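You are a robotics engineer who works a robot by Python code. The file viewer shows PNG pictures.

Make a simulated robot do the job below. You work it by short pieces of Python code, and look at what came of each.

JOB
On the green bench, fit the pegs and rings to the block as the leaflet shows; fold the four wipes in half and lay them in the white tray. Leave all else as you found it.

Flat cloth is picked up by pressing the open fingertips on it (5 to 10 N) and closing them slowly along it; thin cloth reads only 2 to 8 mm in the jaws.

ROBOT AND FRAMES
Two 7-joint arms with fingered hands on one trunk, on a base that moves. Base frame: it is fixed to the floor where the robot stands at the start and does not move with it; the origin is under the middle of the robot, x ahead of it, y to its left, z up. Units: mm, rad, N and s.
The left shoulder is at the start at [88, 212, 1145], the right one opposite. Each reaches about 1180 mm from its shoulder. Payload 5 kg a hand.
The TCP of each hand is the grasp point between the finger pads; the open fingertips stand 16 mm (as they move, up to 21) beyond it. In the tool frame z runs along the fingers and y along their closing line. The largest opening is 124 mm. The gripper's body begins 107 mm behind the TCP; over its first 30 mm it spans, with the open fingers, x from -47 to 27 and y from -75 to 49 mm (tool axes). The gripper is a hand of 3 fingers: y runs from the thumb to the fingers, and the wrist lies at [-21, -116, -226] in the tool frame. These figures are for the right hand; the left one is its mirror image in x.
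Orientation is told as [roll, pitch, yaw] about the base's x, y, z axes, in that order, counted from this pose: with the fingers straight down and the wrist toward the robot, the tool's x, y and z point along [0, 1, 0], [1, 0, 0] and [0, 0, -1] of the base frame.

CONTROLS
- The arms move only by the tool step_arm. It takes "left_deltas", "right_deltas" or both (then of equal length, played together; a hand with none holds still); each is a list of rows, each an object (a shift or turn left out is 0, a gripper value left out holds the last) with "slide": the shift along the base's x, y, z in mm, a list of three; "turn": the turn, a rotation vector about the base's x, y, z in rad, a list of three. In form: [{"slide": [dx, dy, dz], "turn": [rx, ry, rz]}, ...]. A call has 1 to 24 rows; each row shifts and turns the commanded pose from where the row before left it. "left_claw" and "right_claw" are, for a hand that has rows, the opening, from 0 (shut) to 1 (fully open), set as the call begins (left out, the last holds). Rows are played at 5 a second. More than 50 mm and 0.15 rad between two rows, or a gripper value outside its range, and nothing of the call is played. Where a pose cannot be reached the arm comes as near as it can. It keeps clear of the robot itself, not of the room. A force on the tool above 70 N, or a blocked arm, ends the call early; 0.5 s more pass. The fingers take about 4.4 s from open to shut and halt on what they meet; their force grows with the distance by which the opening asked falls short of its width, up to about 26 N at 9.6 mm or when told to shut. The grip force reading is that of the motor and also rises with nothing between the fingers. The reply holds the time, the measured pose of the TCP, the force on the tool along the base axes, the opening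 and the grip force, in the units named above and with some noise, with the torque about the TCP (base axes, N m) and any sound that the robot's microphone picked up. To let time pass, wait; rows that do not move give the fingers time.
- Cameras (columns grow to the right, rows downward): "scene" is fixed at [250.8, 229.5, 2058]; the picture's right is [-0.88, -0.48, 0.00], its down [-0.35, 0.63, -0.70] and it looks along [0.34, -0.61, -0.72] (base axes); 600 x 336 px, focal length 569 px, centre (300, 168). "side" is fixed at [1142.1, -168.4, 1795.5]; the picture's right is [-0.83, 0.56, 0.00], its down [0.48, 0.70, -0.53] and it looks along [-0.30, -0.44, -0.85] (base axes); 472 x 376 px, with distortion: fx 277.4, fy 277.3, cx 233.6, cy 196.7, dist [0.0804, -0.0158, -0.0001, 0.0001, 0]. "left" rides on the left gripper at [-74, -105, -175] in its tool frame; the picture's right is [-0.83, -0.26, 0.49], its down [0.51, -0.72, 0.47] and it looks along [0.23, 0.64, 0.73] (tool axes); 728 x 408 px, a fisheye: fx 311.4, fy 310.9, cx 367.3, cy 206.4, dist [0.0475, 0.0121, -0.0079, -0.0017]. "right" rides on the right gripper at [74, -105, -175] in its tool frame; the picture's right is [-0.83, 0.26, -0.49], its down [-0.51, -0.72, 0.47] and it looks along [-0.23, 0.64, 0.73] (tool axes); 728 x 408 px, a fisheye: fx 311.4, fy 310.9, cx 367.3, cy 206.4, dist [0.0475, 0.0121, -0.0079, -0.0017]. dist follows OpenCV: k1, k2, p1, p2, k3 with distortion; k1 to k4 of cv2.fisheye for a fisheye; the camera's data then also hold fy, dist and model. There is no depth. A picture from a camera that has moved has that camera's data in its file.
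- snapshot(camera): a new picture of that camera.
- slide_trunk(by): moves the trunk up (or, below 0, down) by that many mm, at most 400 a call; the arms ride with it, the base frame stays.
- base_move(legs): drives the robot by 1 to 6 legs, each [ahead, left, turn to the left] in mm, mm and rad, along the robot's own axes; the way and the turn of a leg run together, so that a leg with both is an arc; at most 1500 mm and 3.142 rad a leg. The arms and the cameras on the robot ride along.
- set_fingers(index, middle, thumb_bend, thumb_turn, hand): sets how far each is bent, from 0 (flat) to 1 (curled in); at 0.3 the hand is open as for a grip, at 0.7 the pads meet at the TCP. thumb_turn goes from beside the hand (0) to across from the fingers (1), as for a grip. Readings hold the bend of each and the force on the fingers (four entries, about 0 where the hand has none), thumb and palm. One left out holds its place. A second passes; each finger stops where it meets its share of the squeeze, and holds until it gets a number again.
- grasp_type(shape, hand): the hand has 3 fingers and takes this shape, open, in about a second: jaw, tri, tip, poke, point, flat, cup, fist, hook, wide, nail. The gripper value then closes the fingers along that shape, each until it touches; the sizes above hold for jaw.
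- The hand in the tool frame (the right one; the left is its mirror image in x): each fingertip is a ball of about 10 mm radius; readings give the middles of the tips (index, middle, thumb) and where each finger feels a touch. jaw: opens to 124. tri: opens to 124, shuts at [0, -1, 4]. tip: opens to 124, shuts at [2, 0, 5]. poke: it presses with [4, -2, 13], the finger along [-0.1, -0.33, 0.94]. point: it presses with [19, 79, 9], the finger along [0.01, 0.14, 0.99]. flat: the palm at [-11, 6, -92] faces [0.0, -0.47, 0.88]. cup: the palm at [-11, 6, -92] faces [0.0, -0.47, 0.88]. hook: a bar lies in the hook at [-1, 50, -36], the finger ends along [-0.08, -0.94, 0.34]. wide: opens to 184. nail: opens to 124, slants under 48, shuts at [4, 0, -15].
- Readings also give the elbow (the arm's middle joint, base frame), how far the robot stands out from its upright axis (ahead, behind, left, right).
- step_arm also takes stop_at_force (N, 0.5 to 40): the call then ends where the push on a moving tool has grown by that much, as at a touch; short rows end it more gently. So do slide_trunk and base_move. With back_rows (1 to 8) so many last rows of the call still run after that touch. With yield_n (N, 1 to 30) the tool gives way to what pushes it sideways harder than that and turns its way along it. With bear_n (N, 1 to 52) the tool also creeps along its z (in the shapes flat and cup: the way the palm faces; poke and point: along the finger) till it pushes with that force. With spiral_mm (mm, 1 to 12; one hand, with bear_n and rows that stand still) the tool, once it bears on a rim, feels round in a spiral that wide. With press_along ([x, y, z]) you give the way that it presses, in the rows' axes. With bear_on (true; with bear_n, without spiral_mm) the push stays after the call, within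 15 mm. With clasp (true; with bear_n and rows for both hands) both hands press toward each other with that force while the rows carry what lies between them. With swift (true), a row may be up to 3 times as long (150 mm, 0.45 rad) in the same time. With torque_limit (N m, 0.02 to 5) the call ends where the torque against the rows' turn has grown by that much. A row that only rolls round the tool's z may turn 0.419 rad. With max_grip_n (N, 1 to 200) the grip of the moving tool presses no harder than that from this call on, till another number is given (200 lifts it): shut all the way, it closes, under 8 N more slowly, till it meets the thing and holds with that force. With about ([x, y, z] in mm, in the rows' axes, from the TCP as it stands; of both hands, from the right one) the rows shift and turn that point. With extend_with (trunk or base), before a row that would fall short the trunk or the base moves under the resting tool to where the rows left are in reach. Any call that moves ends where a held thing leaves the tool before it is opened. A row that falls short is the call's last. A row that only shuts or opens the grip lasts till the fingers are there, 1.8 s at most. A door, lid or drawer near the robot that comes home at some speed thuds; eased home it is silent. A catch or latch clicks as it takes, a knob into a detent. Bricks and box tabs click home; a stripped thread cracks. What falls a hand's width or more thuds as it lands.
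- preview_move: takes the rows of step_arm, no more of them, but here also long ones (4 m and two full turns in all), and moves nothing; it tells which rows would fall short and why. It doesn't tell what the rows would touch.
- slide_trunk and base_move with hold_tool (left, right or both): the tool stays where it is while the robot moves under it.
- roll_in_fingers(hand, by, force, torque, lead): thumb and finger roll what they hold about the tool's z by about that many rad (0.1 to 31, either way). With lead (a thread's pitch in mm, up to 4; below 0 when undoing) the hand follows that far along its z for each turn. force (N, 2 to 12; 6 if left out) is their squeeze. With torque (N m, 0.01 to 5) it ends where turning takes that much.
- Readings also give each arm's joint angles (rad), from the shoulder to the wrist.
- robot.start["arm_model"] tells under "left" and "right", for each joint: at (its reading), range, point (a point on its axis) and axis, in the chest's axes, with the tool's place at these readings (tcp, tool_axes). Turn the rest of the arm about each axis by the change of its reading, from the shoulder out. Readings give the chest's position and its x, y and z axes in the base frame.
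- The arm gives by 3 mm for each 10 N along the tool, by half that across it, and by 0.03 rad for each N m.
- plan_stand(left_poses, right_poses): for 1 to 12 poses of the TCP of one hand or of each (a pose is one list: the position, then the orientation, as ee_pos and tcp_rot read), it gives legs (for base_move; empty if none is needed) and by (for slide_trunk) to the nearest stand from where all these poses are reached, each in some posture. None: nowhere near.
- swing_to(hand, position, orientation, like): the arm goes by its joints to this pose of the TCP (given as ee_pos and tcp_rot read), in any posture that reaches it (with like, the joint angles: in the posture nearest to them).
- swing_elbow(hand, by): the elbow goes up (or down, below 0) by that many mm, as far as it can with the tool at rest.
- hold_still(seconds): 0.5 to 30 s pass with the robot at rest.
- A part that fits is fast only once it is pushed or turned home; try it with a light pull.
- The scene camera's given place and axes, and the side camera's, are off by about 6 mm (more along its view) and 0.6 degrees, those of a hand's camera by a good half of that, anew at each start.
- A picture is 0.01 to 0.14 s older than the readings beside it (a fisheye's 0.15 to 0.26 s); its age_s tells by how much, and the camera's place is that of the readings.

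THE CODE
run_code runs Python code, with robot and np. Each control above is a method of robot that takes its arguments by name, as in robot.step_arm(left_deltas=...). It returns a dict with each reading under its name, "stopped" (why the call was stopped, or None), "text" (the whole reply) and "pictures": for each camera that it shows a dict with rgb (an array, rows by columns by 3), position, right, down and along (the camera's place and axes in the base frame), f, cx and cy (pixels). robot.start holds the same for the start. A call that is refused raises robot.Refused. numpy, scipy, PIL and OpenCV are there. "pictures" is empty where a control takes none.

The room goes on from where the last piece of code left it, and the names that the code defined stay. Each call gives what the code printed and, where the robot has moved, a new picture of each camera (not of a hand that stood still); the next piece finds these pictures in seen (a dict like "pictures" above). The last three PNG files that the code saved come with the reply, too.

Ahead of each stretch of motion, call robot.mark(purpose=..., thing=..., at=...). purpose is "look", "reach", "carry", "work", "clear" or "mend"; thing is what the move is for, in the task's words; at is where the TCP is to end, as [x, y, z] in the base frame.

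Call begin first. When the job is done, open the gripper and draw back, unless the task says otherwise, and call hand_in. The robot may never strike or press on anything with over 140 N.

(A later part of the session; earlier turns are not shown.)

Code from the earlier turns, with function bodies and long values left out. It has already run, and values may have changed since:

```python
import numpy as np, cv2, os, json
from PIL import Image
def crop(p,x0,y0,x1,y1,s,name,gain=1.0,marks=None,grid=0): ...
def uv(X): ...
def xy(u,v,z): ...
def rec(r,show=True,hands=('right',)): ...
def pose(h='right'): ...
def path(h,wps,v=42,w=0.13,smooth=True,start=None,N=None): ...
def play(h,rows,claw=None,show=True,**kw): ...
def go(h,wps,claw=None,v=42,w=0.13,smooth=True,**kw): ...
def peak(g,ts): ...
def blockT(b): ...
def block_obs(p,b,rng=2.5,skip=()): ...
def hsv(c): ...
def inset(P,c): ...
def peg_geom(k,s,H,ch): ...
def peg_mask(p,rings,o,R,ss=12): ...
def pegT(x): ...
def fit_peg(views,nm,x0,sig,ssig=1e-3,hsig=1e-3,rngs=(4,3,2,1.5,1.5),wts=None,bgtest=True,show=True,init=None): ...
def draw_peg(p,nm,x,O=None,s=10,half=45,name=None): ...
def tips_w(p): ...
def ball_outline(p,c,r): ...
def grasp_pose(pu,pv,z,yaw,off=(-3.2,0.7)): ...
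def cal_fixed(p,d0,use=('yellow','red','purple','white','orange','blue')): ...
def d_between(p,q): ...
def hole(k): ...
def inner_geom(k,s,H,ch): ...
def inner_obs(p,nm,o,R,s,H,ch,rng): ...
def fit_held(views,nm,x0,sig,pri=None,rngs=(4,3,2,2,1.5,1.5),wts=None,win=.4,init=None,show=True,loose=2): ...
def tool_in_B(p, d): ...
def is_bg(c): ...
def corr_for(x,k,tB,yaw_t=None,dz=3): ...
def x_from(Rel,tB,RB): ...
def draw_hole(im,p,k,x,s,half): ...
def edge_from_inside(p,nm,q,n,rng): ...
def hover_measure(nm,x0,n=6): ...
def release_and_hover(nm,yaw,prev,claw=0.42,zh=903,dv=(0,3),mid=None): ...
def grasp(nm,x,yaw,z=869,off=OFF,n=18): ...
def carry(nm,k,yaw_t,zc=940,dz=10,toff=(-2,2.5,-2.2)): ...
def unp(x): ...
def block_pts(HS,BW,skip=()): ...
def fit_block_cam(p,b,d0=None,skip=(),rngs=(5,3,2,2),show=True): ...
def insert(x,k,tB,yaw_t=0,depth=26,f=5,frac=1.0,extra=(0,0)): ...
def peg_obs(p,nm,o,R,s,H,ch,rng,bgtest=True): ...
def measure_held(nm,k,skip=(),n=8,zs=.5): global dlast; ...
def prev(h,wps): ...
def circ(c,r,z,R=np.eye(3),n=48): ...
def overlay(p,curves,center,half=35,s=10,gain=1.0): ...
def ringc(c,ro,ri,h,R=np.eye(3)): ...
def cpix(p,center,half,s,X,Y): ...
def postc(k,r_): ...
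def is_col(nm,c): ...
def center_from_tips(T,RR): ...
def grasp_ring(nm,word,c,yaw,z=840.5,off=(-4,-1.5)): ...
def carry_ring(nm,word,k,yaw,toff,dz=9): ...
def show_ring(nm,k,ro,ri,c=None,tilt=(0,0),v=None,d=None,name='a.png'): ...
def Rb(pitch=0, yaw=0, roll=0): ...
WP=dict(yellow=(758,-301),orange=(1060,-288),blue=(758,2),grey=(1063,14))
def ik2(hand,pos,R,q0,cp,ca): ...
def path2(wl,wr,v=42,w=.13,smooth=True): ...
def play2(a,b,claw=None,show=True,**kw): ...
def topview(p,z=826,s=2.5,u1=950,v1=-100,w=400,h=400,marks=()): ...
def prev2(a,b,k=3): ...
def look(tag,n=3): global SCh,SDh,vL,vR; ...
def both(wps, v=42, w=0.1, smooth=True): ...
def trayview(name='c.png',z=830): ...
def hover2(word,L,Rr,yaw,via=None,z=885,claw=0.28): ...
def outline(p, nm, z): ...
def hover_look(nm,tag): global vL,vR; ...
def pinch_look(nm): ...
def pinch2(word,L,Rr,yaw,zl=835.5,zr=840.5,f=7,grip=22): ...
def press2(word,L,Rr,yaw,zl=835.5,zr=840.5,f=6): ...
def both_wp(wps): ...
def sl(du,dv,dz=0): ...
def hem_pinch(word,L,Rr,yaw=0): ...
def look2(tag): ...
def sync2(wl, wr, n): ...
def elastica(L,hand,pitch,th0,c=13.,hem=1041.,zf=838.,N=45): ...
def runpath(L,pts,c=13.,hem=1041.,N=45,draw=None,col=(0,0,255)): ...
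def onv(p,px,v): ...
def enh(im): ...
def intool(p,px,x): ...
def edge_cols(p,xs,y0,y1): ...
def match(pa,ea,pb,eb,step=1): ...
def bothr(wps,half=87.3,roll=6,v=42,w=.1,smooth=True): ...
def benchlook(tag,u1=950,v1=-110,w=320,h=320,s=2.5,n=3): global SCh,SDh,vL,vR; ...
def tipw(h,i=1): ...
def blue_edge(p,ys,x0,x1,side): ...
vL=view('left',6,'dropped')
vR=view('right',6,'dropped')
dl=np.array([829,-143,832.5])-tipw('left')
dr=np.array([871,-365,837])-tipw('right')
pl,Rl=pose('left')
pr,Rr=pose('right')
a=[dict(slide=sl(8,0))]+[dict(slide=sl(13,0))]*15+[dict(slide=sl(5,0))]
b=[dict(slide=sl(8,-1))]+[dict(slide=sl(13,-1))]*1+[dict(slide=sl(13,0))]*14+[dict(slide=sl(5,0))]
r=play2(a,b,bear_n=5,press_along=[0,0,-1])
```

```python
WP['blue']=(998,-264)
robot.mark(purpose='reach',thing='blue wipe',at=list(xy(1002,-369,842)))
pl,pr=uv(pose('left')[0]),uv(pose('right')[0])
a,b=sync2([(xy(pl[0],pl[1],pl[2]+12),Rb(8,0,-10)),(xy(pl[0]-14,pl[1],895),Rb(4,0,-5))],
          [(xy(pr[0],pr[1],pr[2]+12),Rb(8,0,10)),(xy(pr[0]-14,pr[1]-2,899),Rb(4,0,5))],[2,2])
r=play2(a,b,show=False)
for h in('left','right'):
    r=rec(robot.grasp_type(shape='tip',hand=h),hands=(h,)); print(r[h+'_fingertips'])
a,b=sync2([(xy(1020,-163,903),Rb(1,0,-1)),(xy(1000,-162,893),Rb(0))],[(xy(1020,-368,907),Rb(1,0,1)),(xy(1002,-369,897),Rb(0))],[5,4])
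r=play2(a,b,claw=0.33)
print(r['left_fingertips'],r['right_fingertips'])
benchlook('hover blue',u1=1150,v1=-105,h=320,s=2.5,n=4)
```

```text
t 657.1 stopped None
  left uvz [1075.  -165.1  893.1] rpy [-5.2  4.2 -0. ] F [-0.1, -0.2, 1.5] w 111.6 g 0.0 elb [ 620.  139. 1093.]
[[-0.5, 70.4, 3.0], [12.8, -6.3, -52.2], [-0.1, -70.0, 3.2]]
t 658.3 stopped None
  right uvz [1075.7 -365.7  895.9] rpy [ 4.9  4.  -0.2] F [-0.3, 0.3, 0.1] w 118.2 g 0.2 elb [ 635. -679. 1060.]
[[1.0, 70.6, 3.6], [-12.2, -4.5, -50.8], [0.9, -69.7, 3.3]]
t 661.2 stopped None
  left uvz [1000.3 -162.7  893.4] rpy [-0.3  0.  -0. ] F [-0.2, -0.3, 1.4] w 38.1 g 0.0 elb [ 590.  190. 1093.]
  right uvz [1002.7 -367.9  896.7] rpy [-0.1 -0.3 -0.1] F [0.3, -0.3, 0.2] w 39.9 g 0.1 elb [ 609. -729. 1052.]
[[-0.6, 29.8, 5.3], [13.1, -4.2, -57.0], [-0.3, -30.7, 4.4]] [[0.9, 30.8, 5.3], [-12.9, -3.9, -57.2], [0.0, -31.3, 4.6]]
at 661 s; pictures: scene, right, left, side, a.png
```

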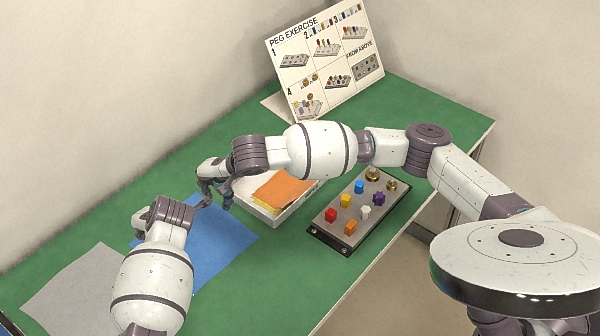

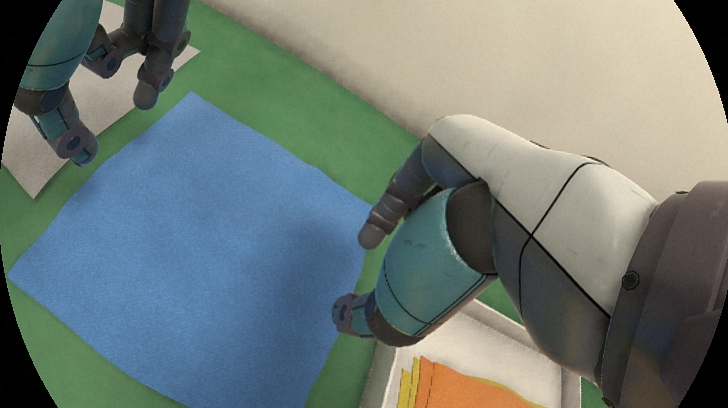

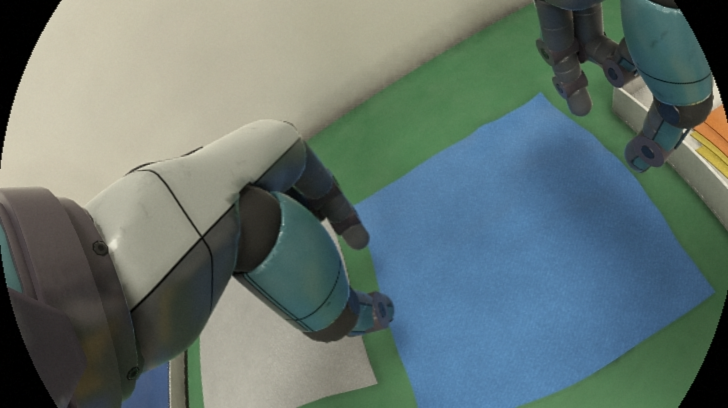

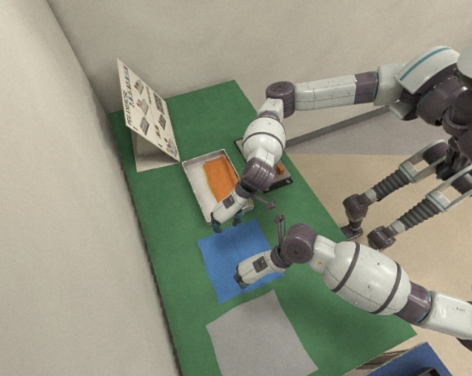

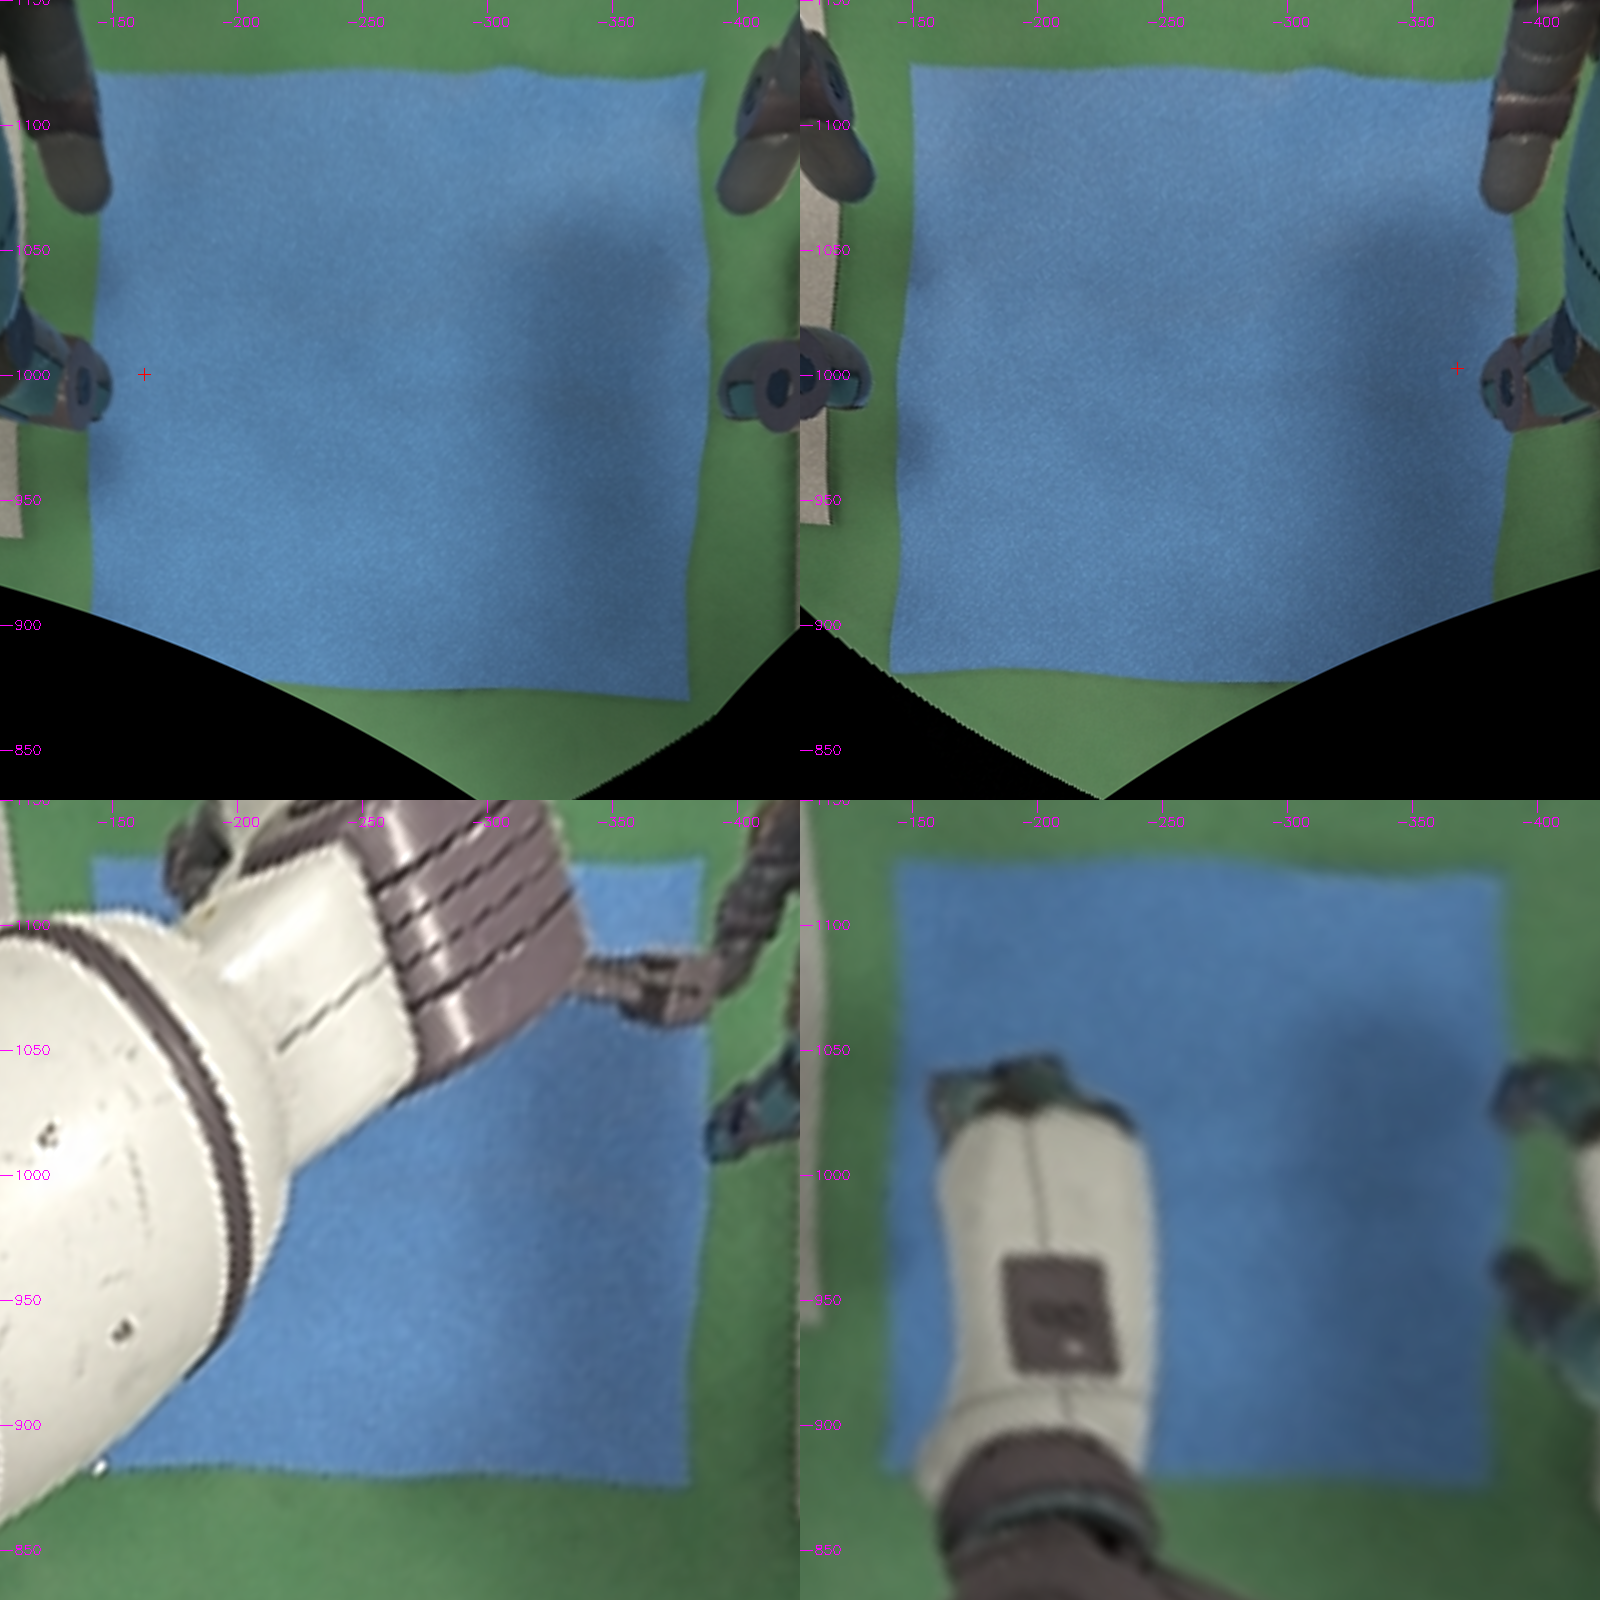

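```python
r=pinch2('blue wipe',(1004,-161),(1002.5,-371),0,f=6,grip=22)
benchlook('pinch blue',u1=1150,v1=-105,h=320,s=2.5,n=4)
def tipcrops():
    Image.fromarray(np.vstack([np.hstack([crop(vL,320,200,440,320,6,None,gain=1.3),crop(vL,530,65,650,185,6,None,gain=1.3)]),np.hstack([crop(vR,60,60,180,180,6,None,gain=1.3),crop(vR,290,190,410,310,6,None,gain=1.3)])])).save('b.png')
tipcrops()
```

```text
t 664.1 stopped None
  left uvz [1003.3 -161.1  836. ] rpy [ 0.4 -0.2 -0. ] F [0.0, -0.4, 5.5] w 38.7 g 0.0 elb [ 588.  185. 1067.]
  right uvz [1001.2 -371.5  840.3] rpy [ 0.1 -0.1 -0.1] F [0.9, -0.5, 6.0] w 40.8 g 0.1 elb [ 602. -731. 1026.]
t 668.7 stopped None
  left uvz [1003.9 -160.5  836.2] rpy [ 0.4 -0.3 -0. ] F [0.6, -0.7, 5.8] w 0.0 g 22.1 elb [ 588.  185. 1067.]
  right uvz [1001.6 -370.8  839.8] rpy [ 0.2  0.  -0.1] F [-0.1, 0.9, 5.7] w 0.3 g 22.6 elb [ 602. -730. 1025.]
[[-4.5, 7.5, 6.5], [12.8, -1.2, -71.9], [2.8, -4.2, 3.1]]
[[3.4, 7.4, 3.4], [-12.8, -3.5, -70.8], [-2.1, -5.2, 2.1]]
at 669 s; pictures: scene, right, left, side, a.png, b.png
```

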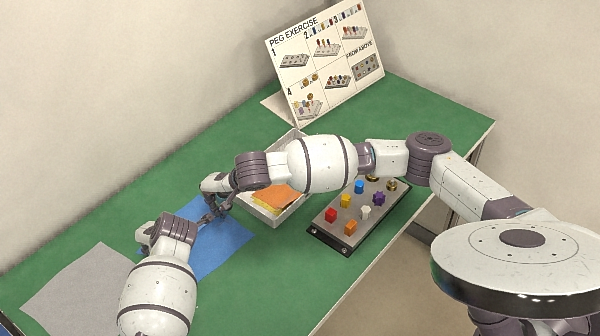

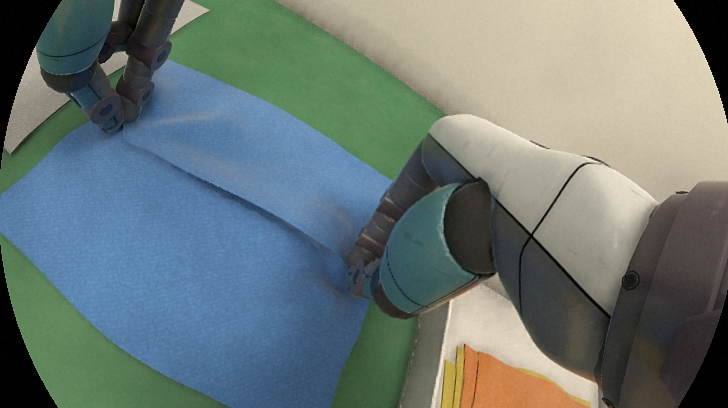

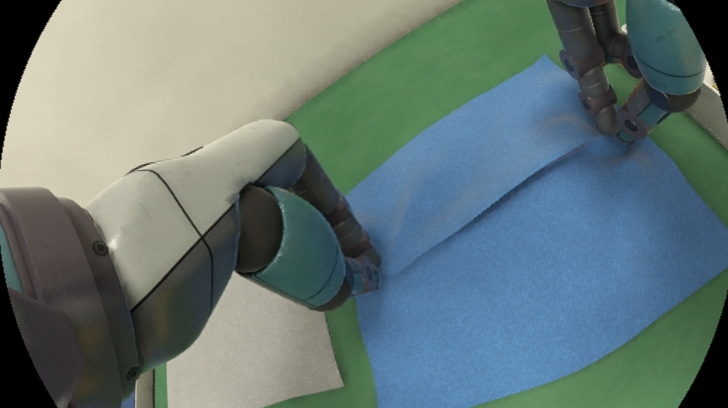

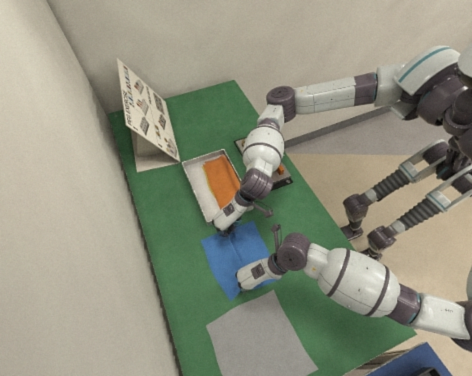

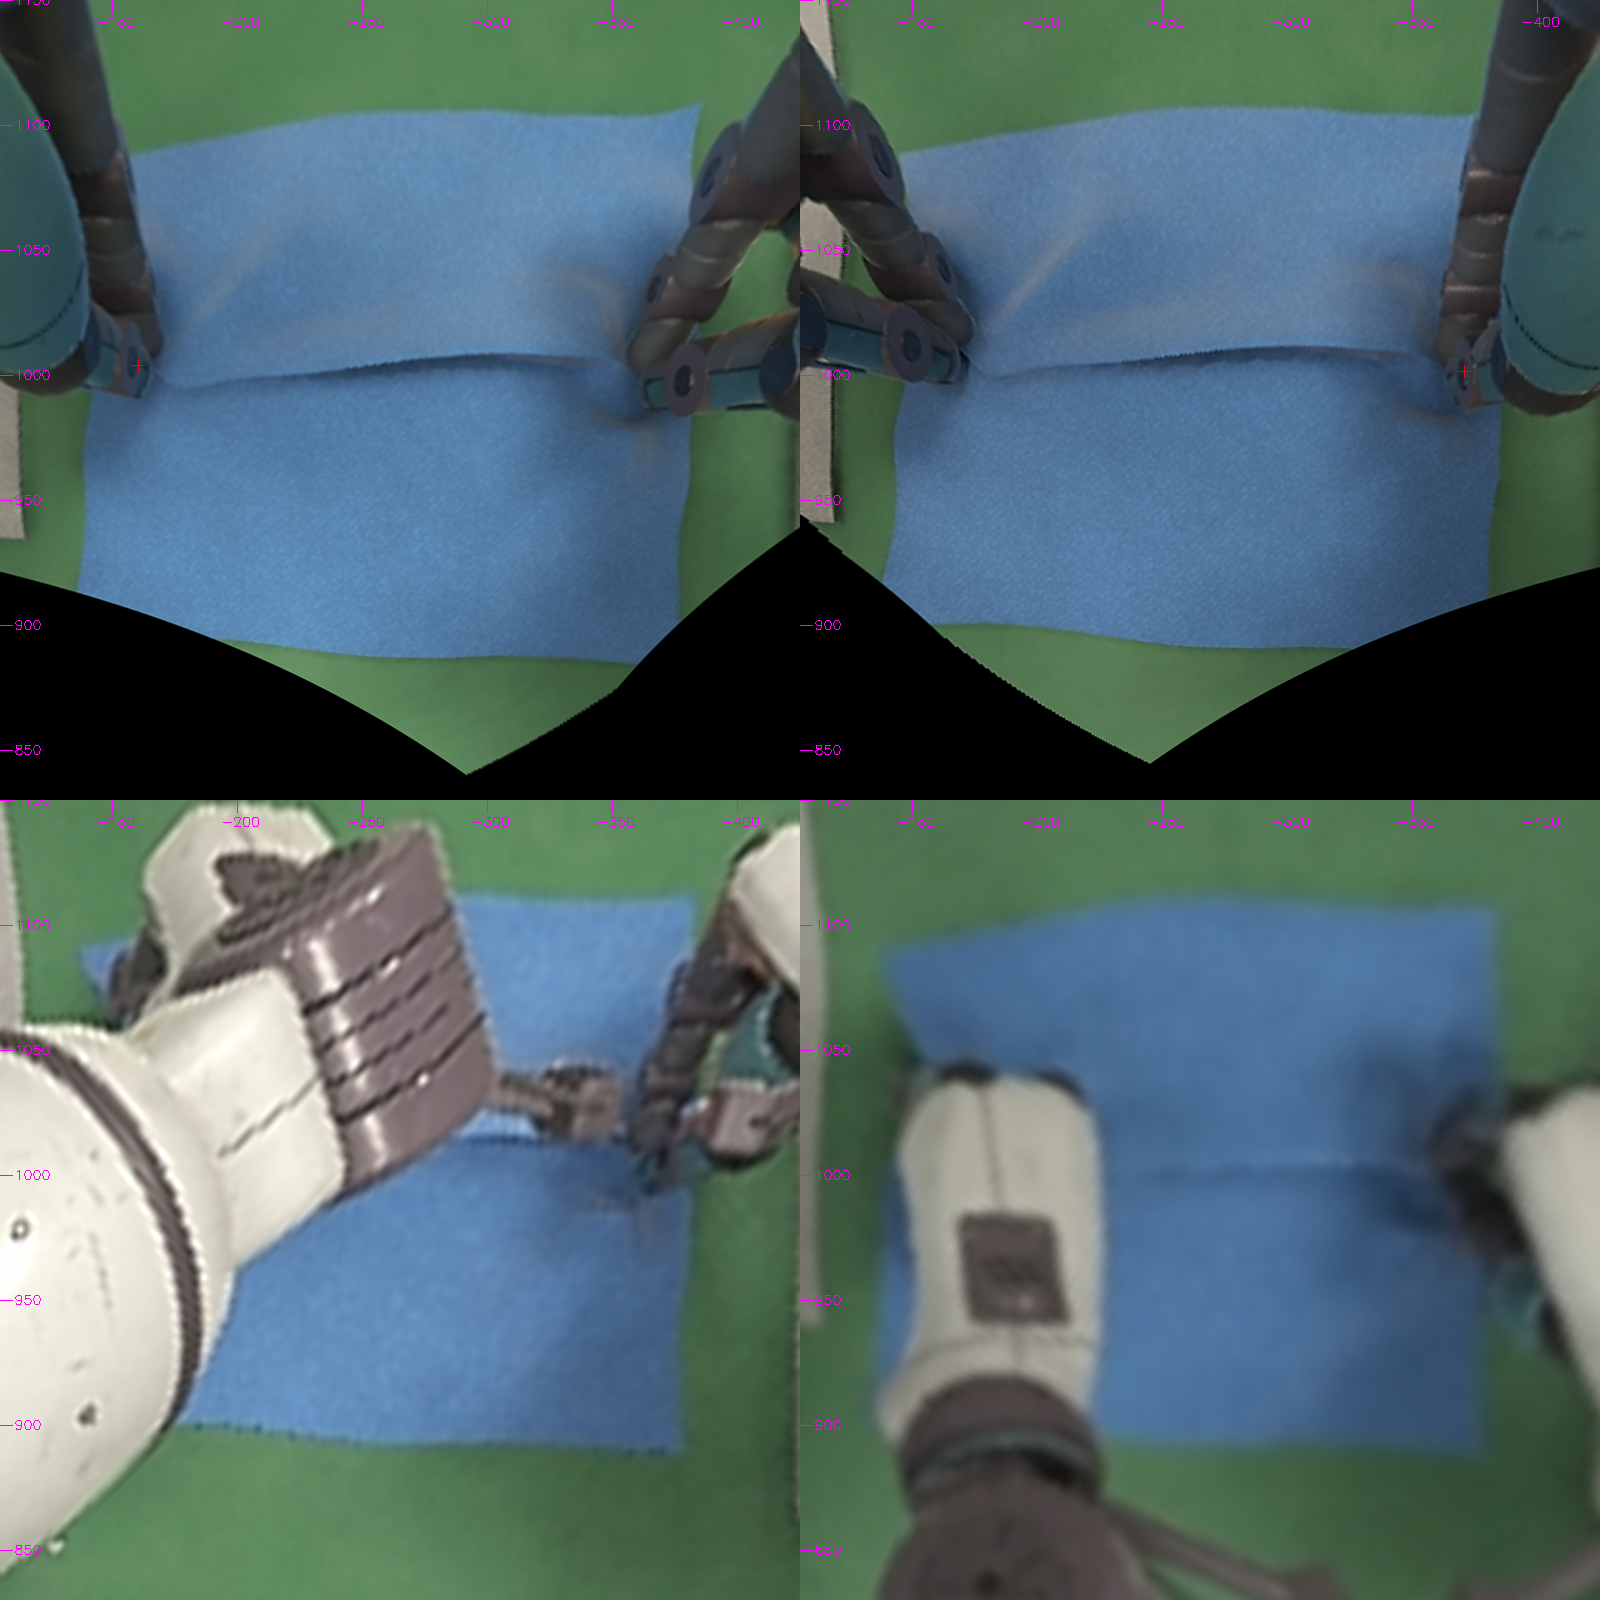

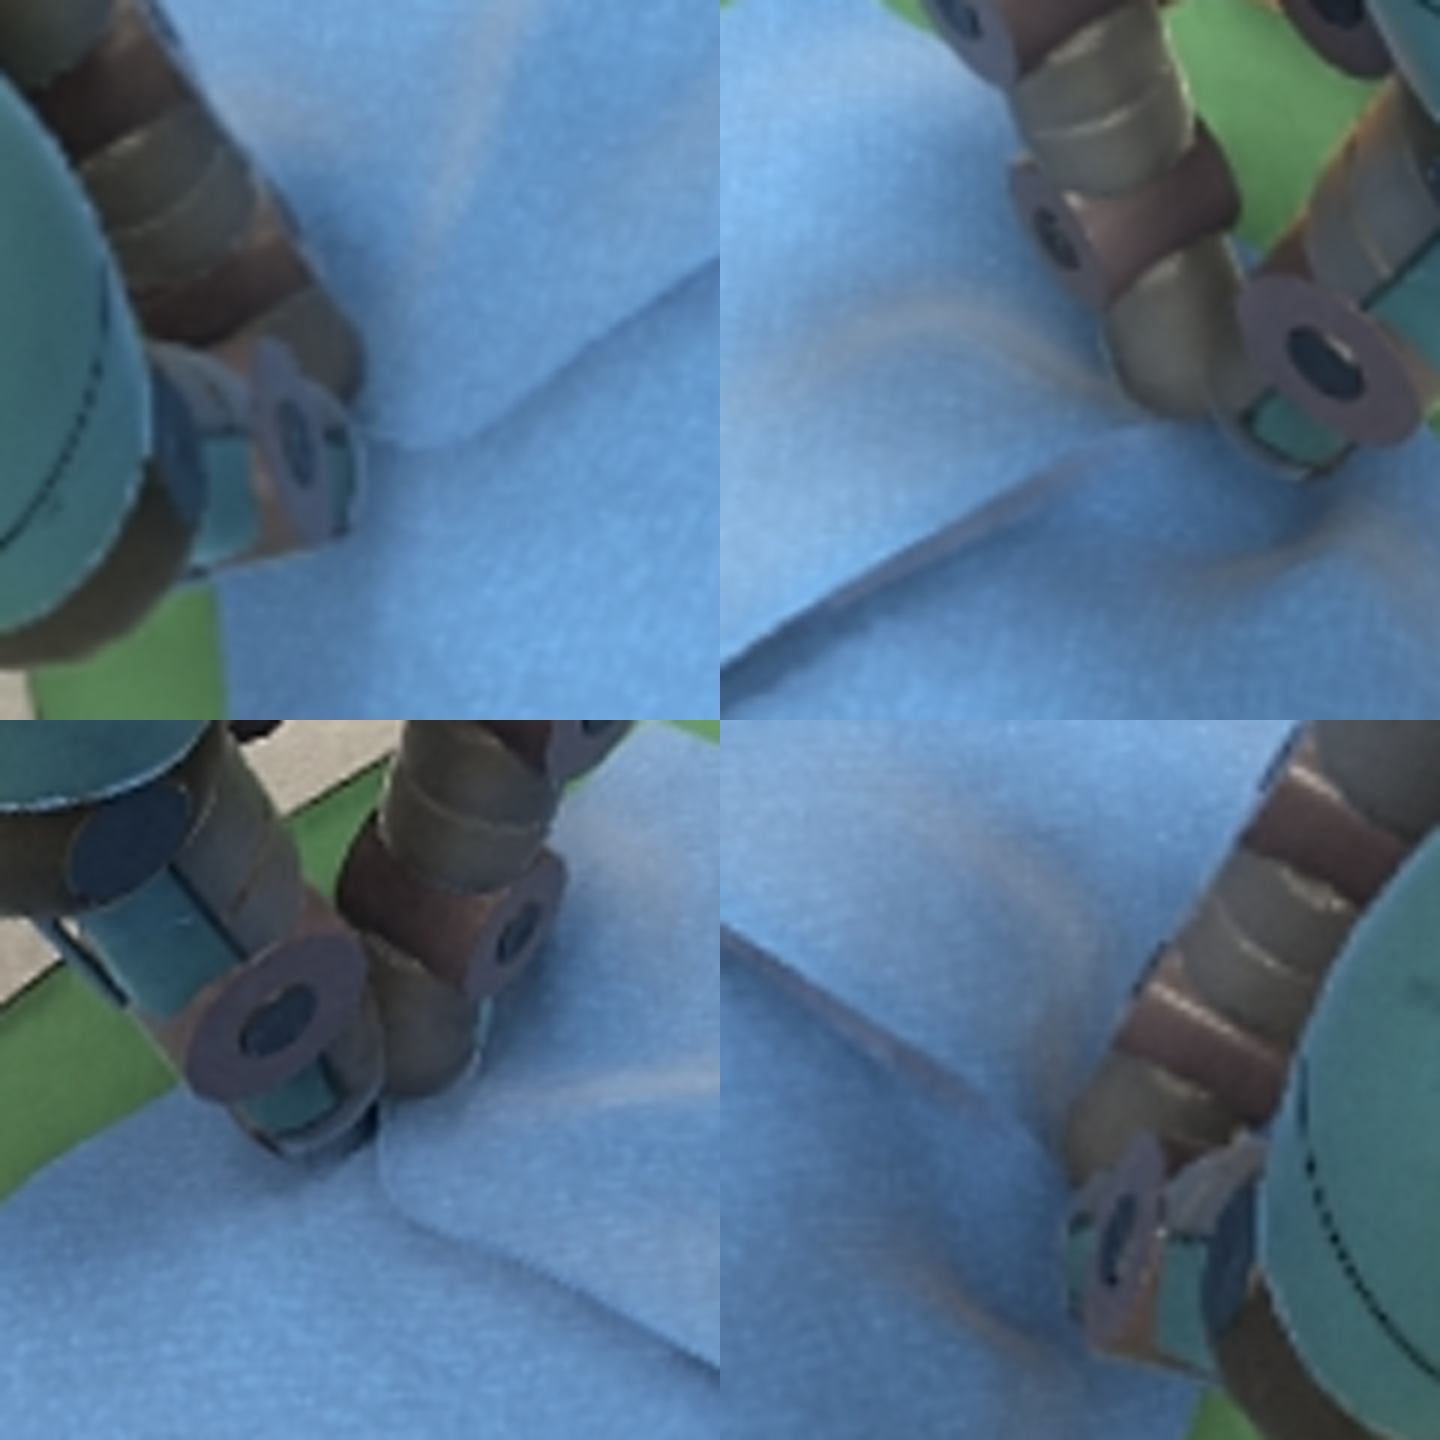

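```python
robot.mark(purpose='work',thing='blue wipe',at=list(xy(1002,-371,868)))
rows=[dict(slide=[0,0,z]) for z in (2,2,1,0)]
r=play2(rows,rows,claw=0.0,show=False)
rows=[dict(slide=[0,0,z]) for z in (4,6,8,6)]
r=play2(rows,rows)
print(r['left_fingertips'],r['right_fingertips'])
benchlook('lift blue',u1=1150,v1=-105,h=320,s=2.5,n=3); tipcrops()
```

```text
t 670.8 stopped stopped in row 3 (right hand): the held thing left the tool; the commanded pose is now the measured one
  left uvz [1003.3 -160.4  854.9] rpy [ 0.5 -0.1 -0. ] F [-0.1, -0.7, 1.0] w 0.0 g 19.4 elb [ 589.  186. 1074.]
  right uvz [1001.6 -372.1  857.8] rpy [ 0.   0.3 -0.2] F [0.0, 0.1, 0.1] w 0.3 g 22.2 elb [ 603. -730. 1032.]
STOPPED stopped in row 3 (right hand): the held thing left the tool; the commanded pose is now the measured one
[[-4.5, 7.5, 6.5], [12.8, -1.2, -71.9], [2.8, -4.2, 3.1]] [[4.0, 7.4, 5.3], [-12.8, -3.5, -70.8], [-2.1, -5.2, 2.1]]
at 671 s; pictures: scene, right, left, side, a.png, b.png
```

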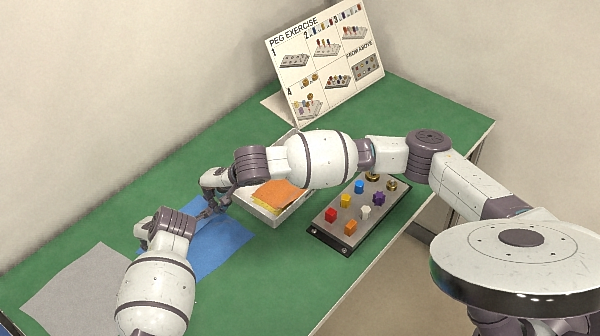

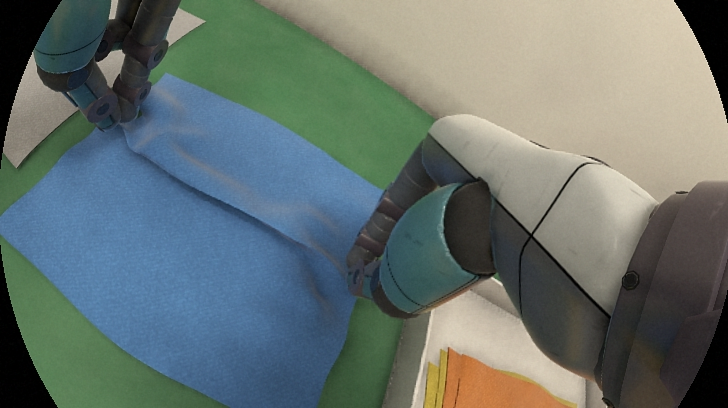

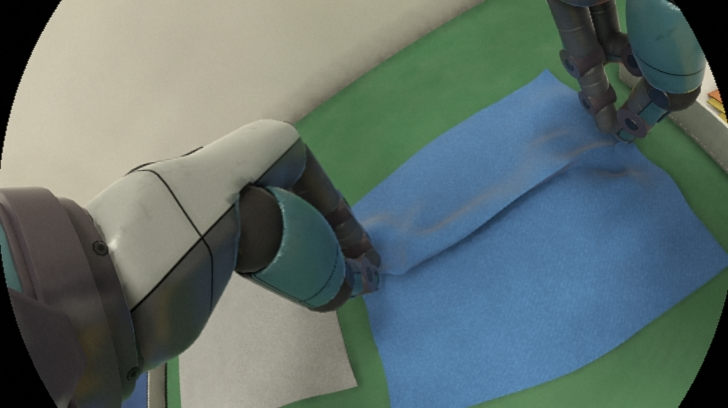

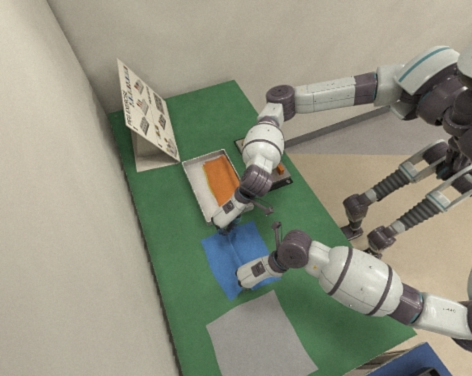

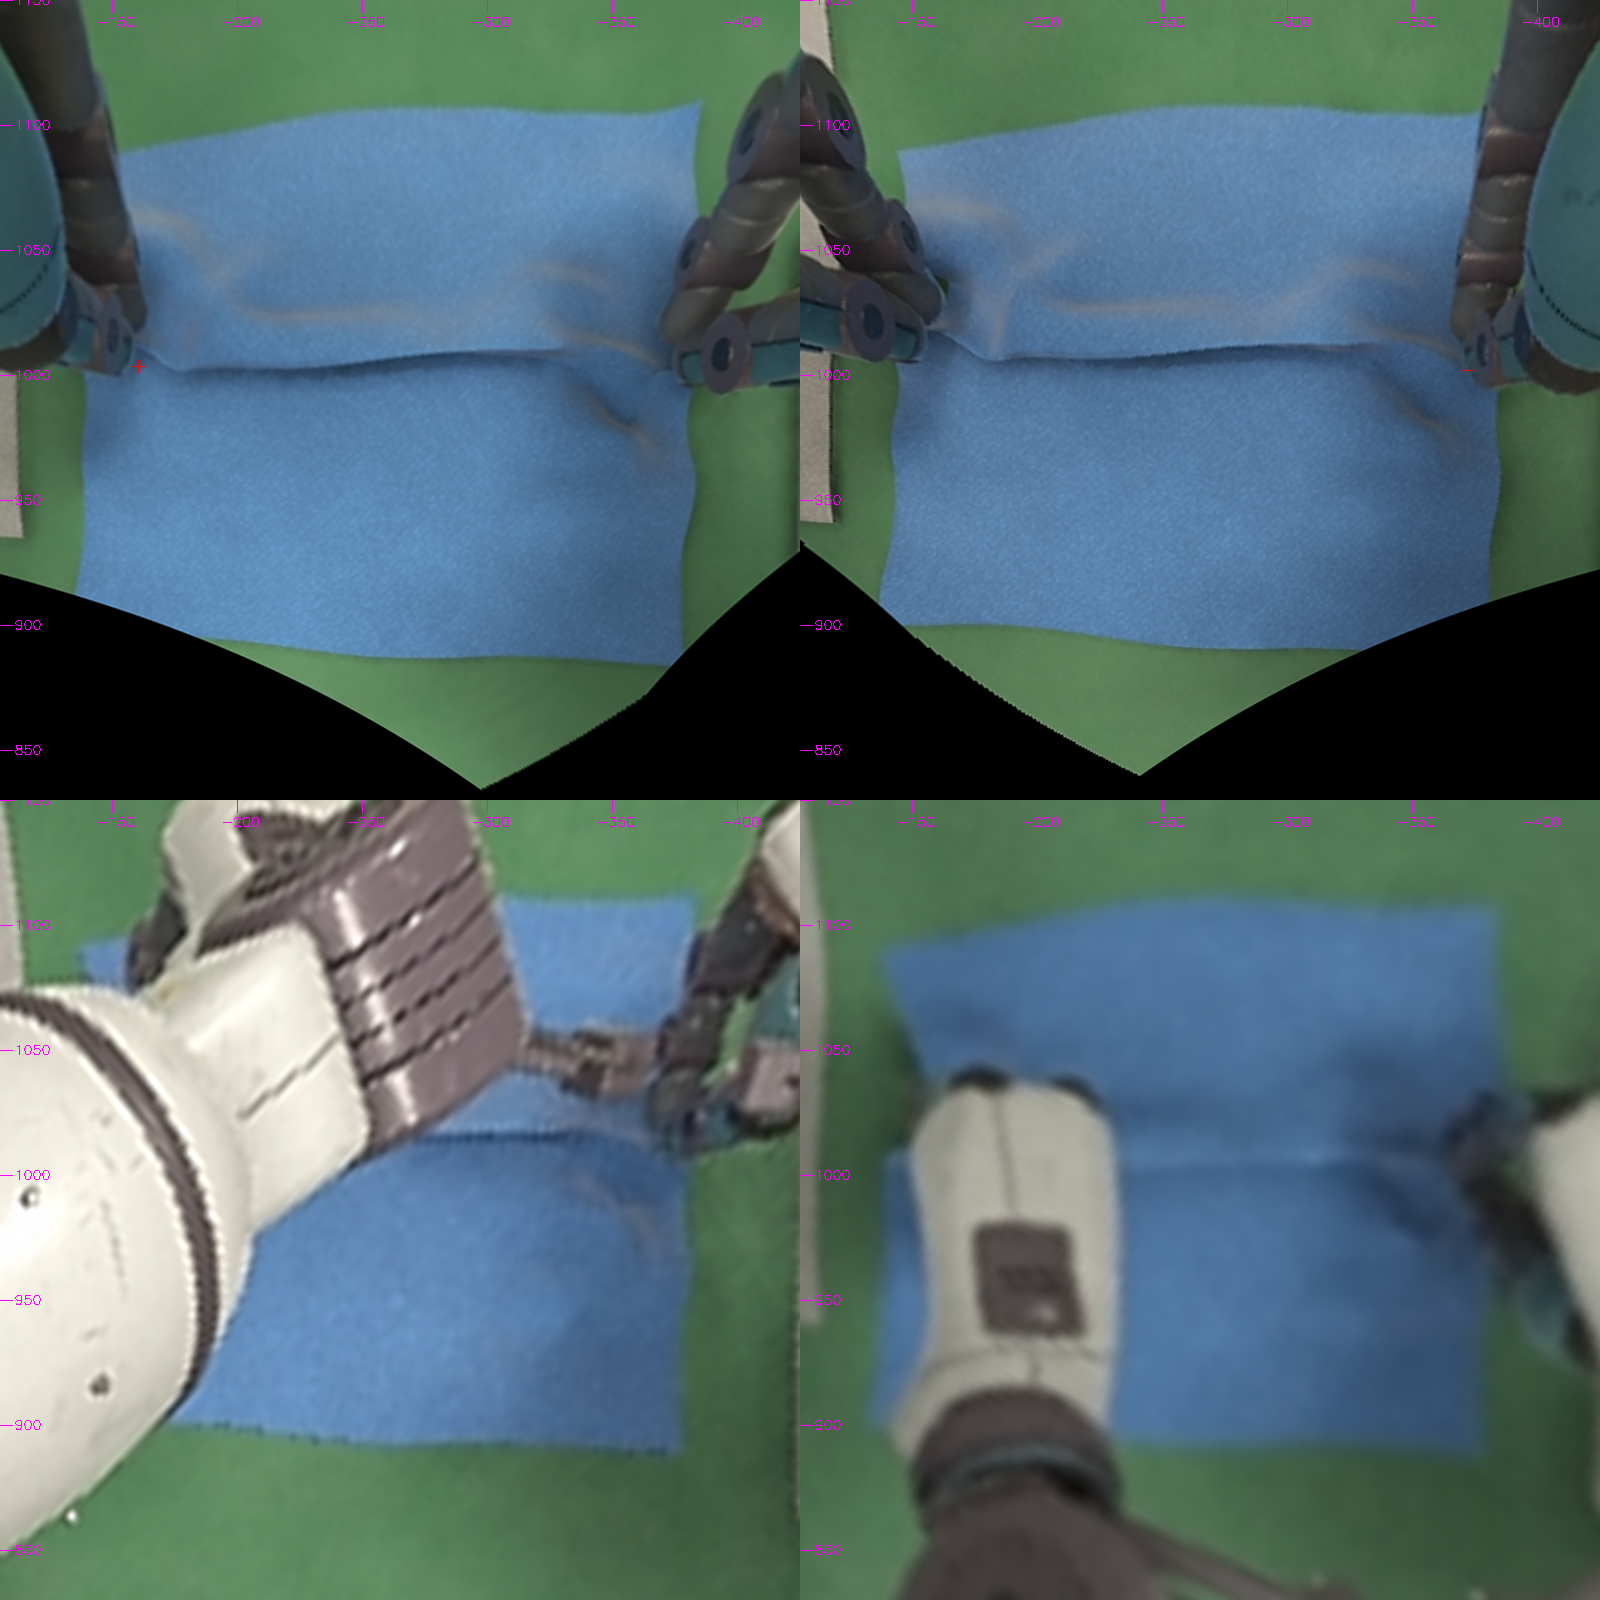

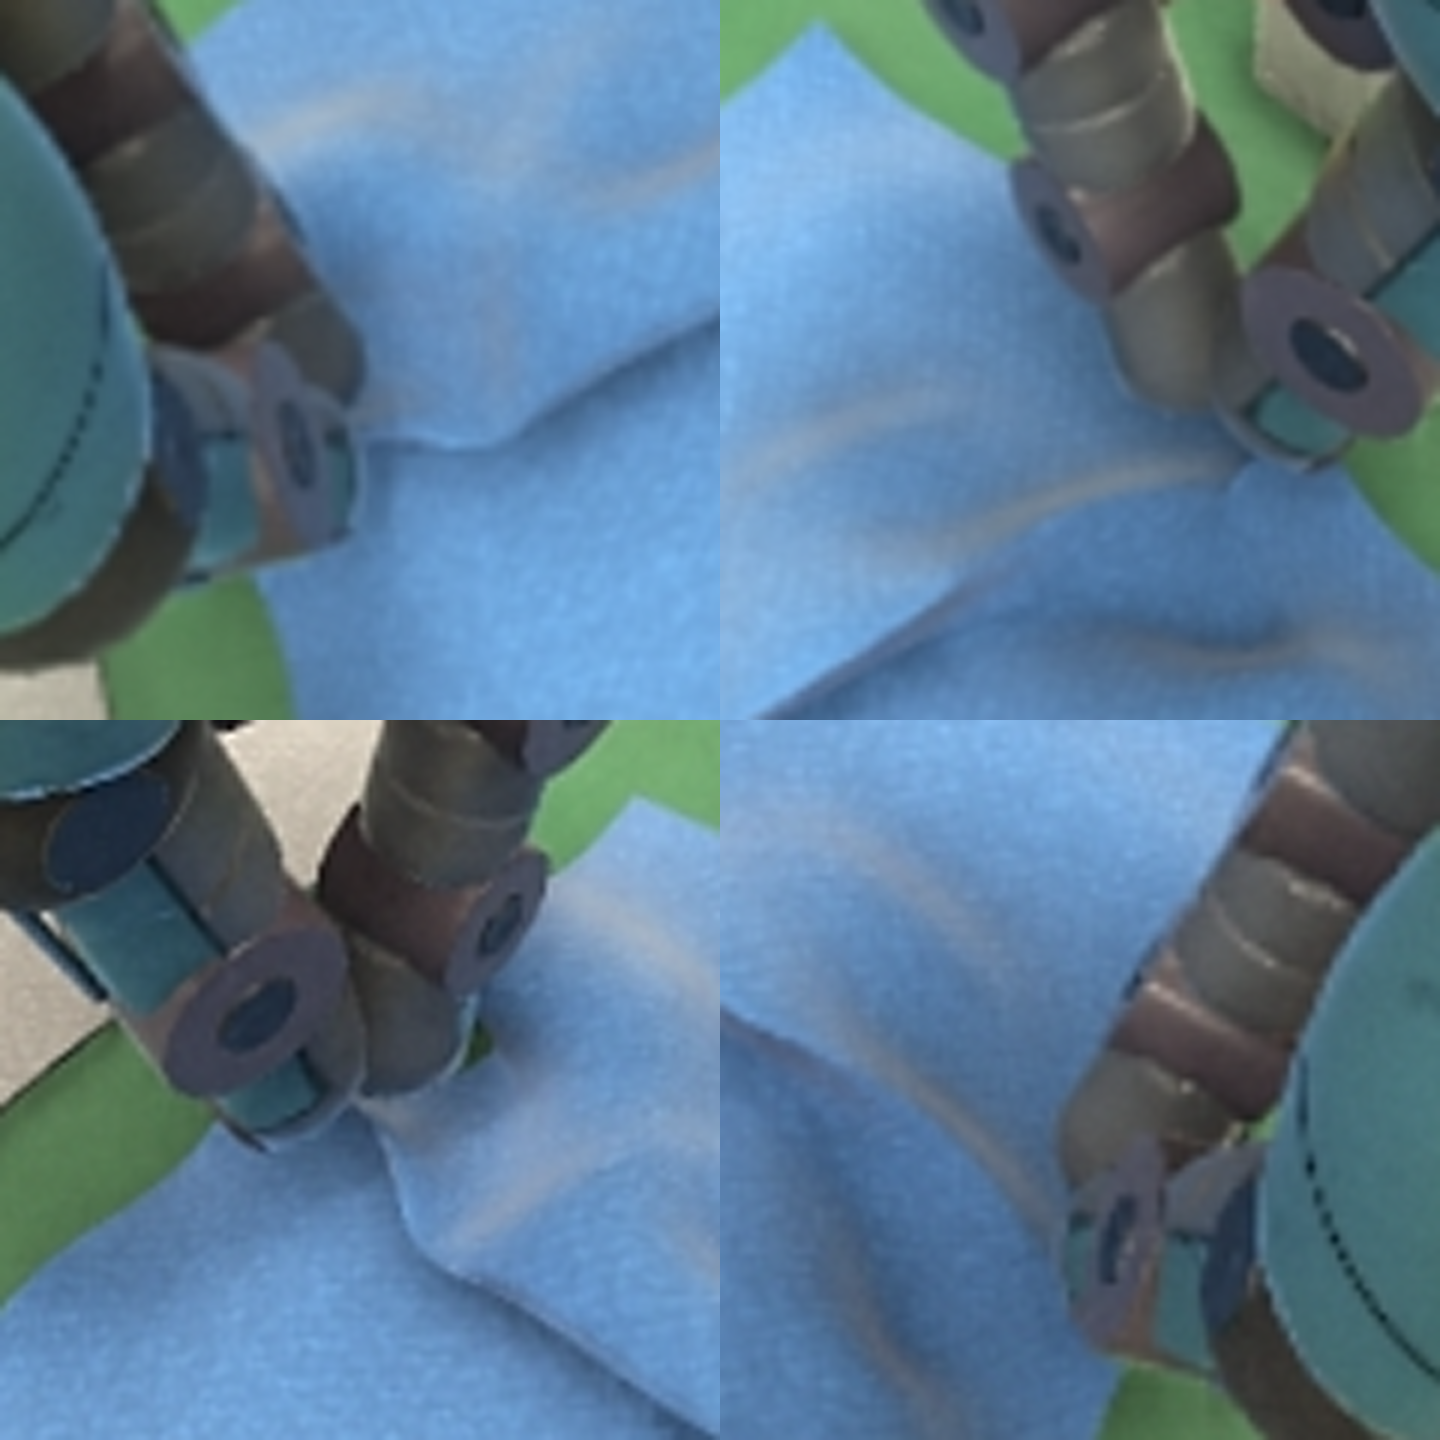

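```python
robot.mark(purpose='mend',thing='blue wipe',at=list(xy(1010,-367,841)))
r=go('right',[(xy(1006,-370,876),Rb(0),10)],smooth=False,show=False)
r=rec(robot.grasp_type(shape='jaw',hand='right'),show=False)
rows=path('right',[(xy(1009,-367,868),Rb(0),2.0)],smooth=False)
r=play('right',rows+[{}]*8,claw=0.25)
print(r['right_fingertips'])
benchlook('right again',u1=1150,v1=-105,h=320,s=2.5,n=3); tipcrops()
```

```text
t 676.5 stopped None
  right uvz [1009.7 -367.4  868.6] rpy [ 0.  -0.4 -0.2] F [0.3, 0.2, -0.3] w 30.9 g 0.1 elb [ 608. -723. 1036.]
[[7.8, 24.9, 4.5], [-15.4, 24.7, 5.2], [-0.3, -25.7, 2.7]]
at 676 s; pictures: scene, right, side, a.png, b.png
```

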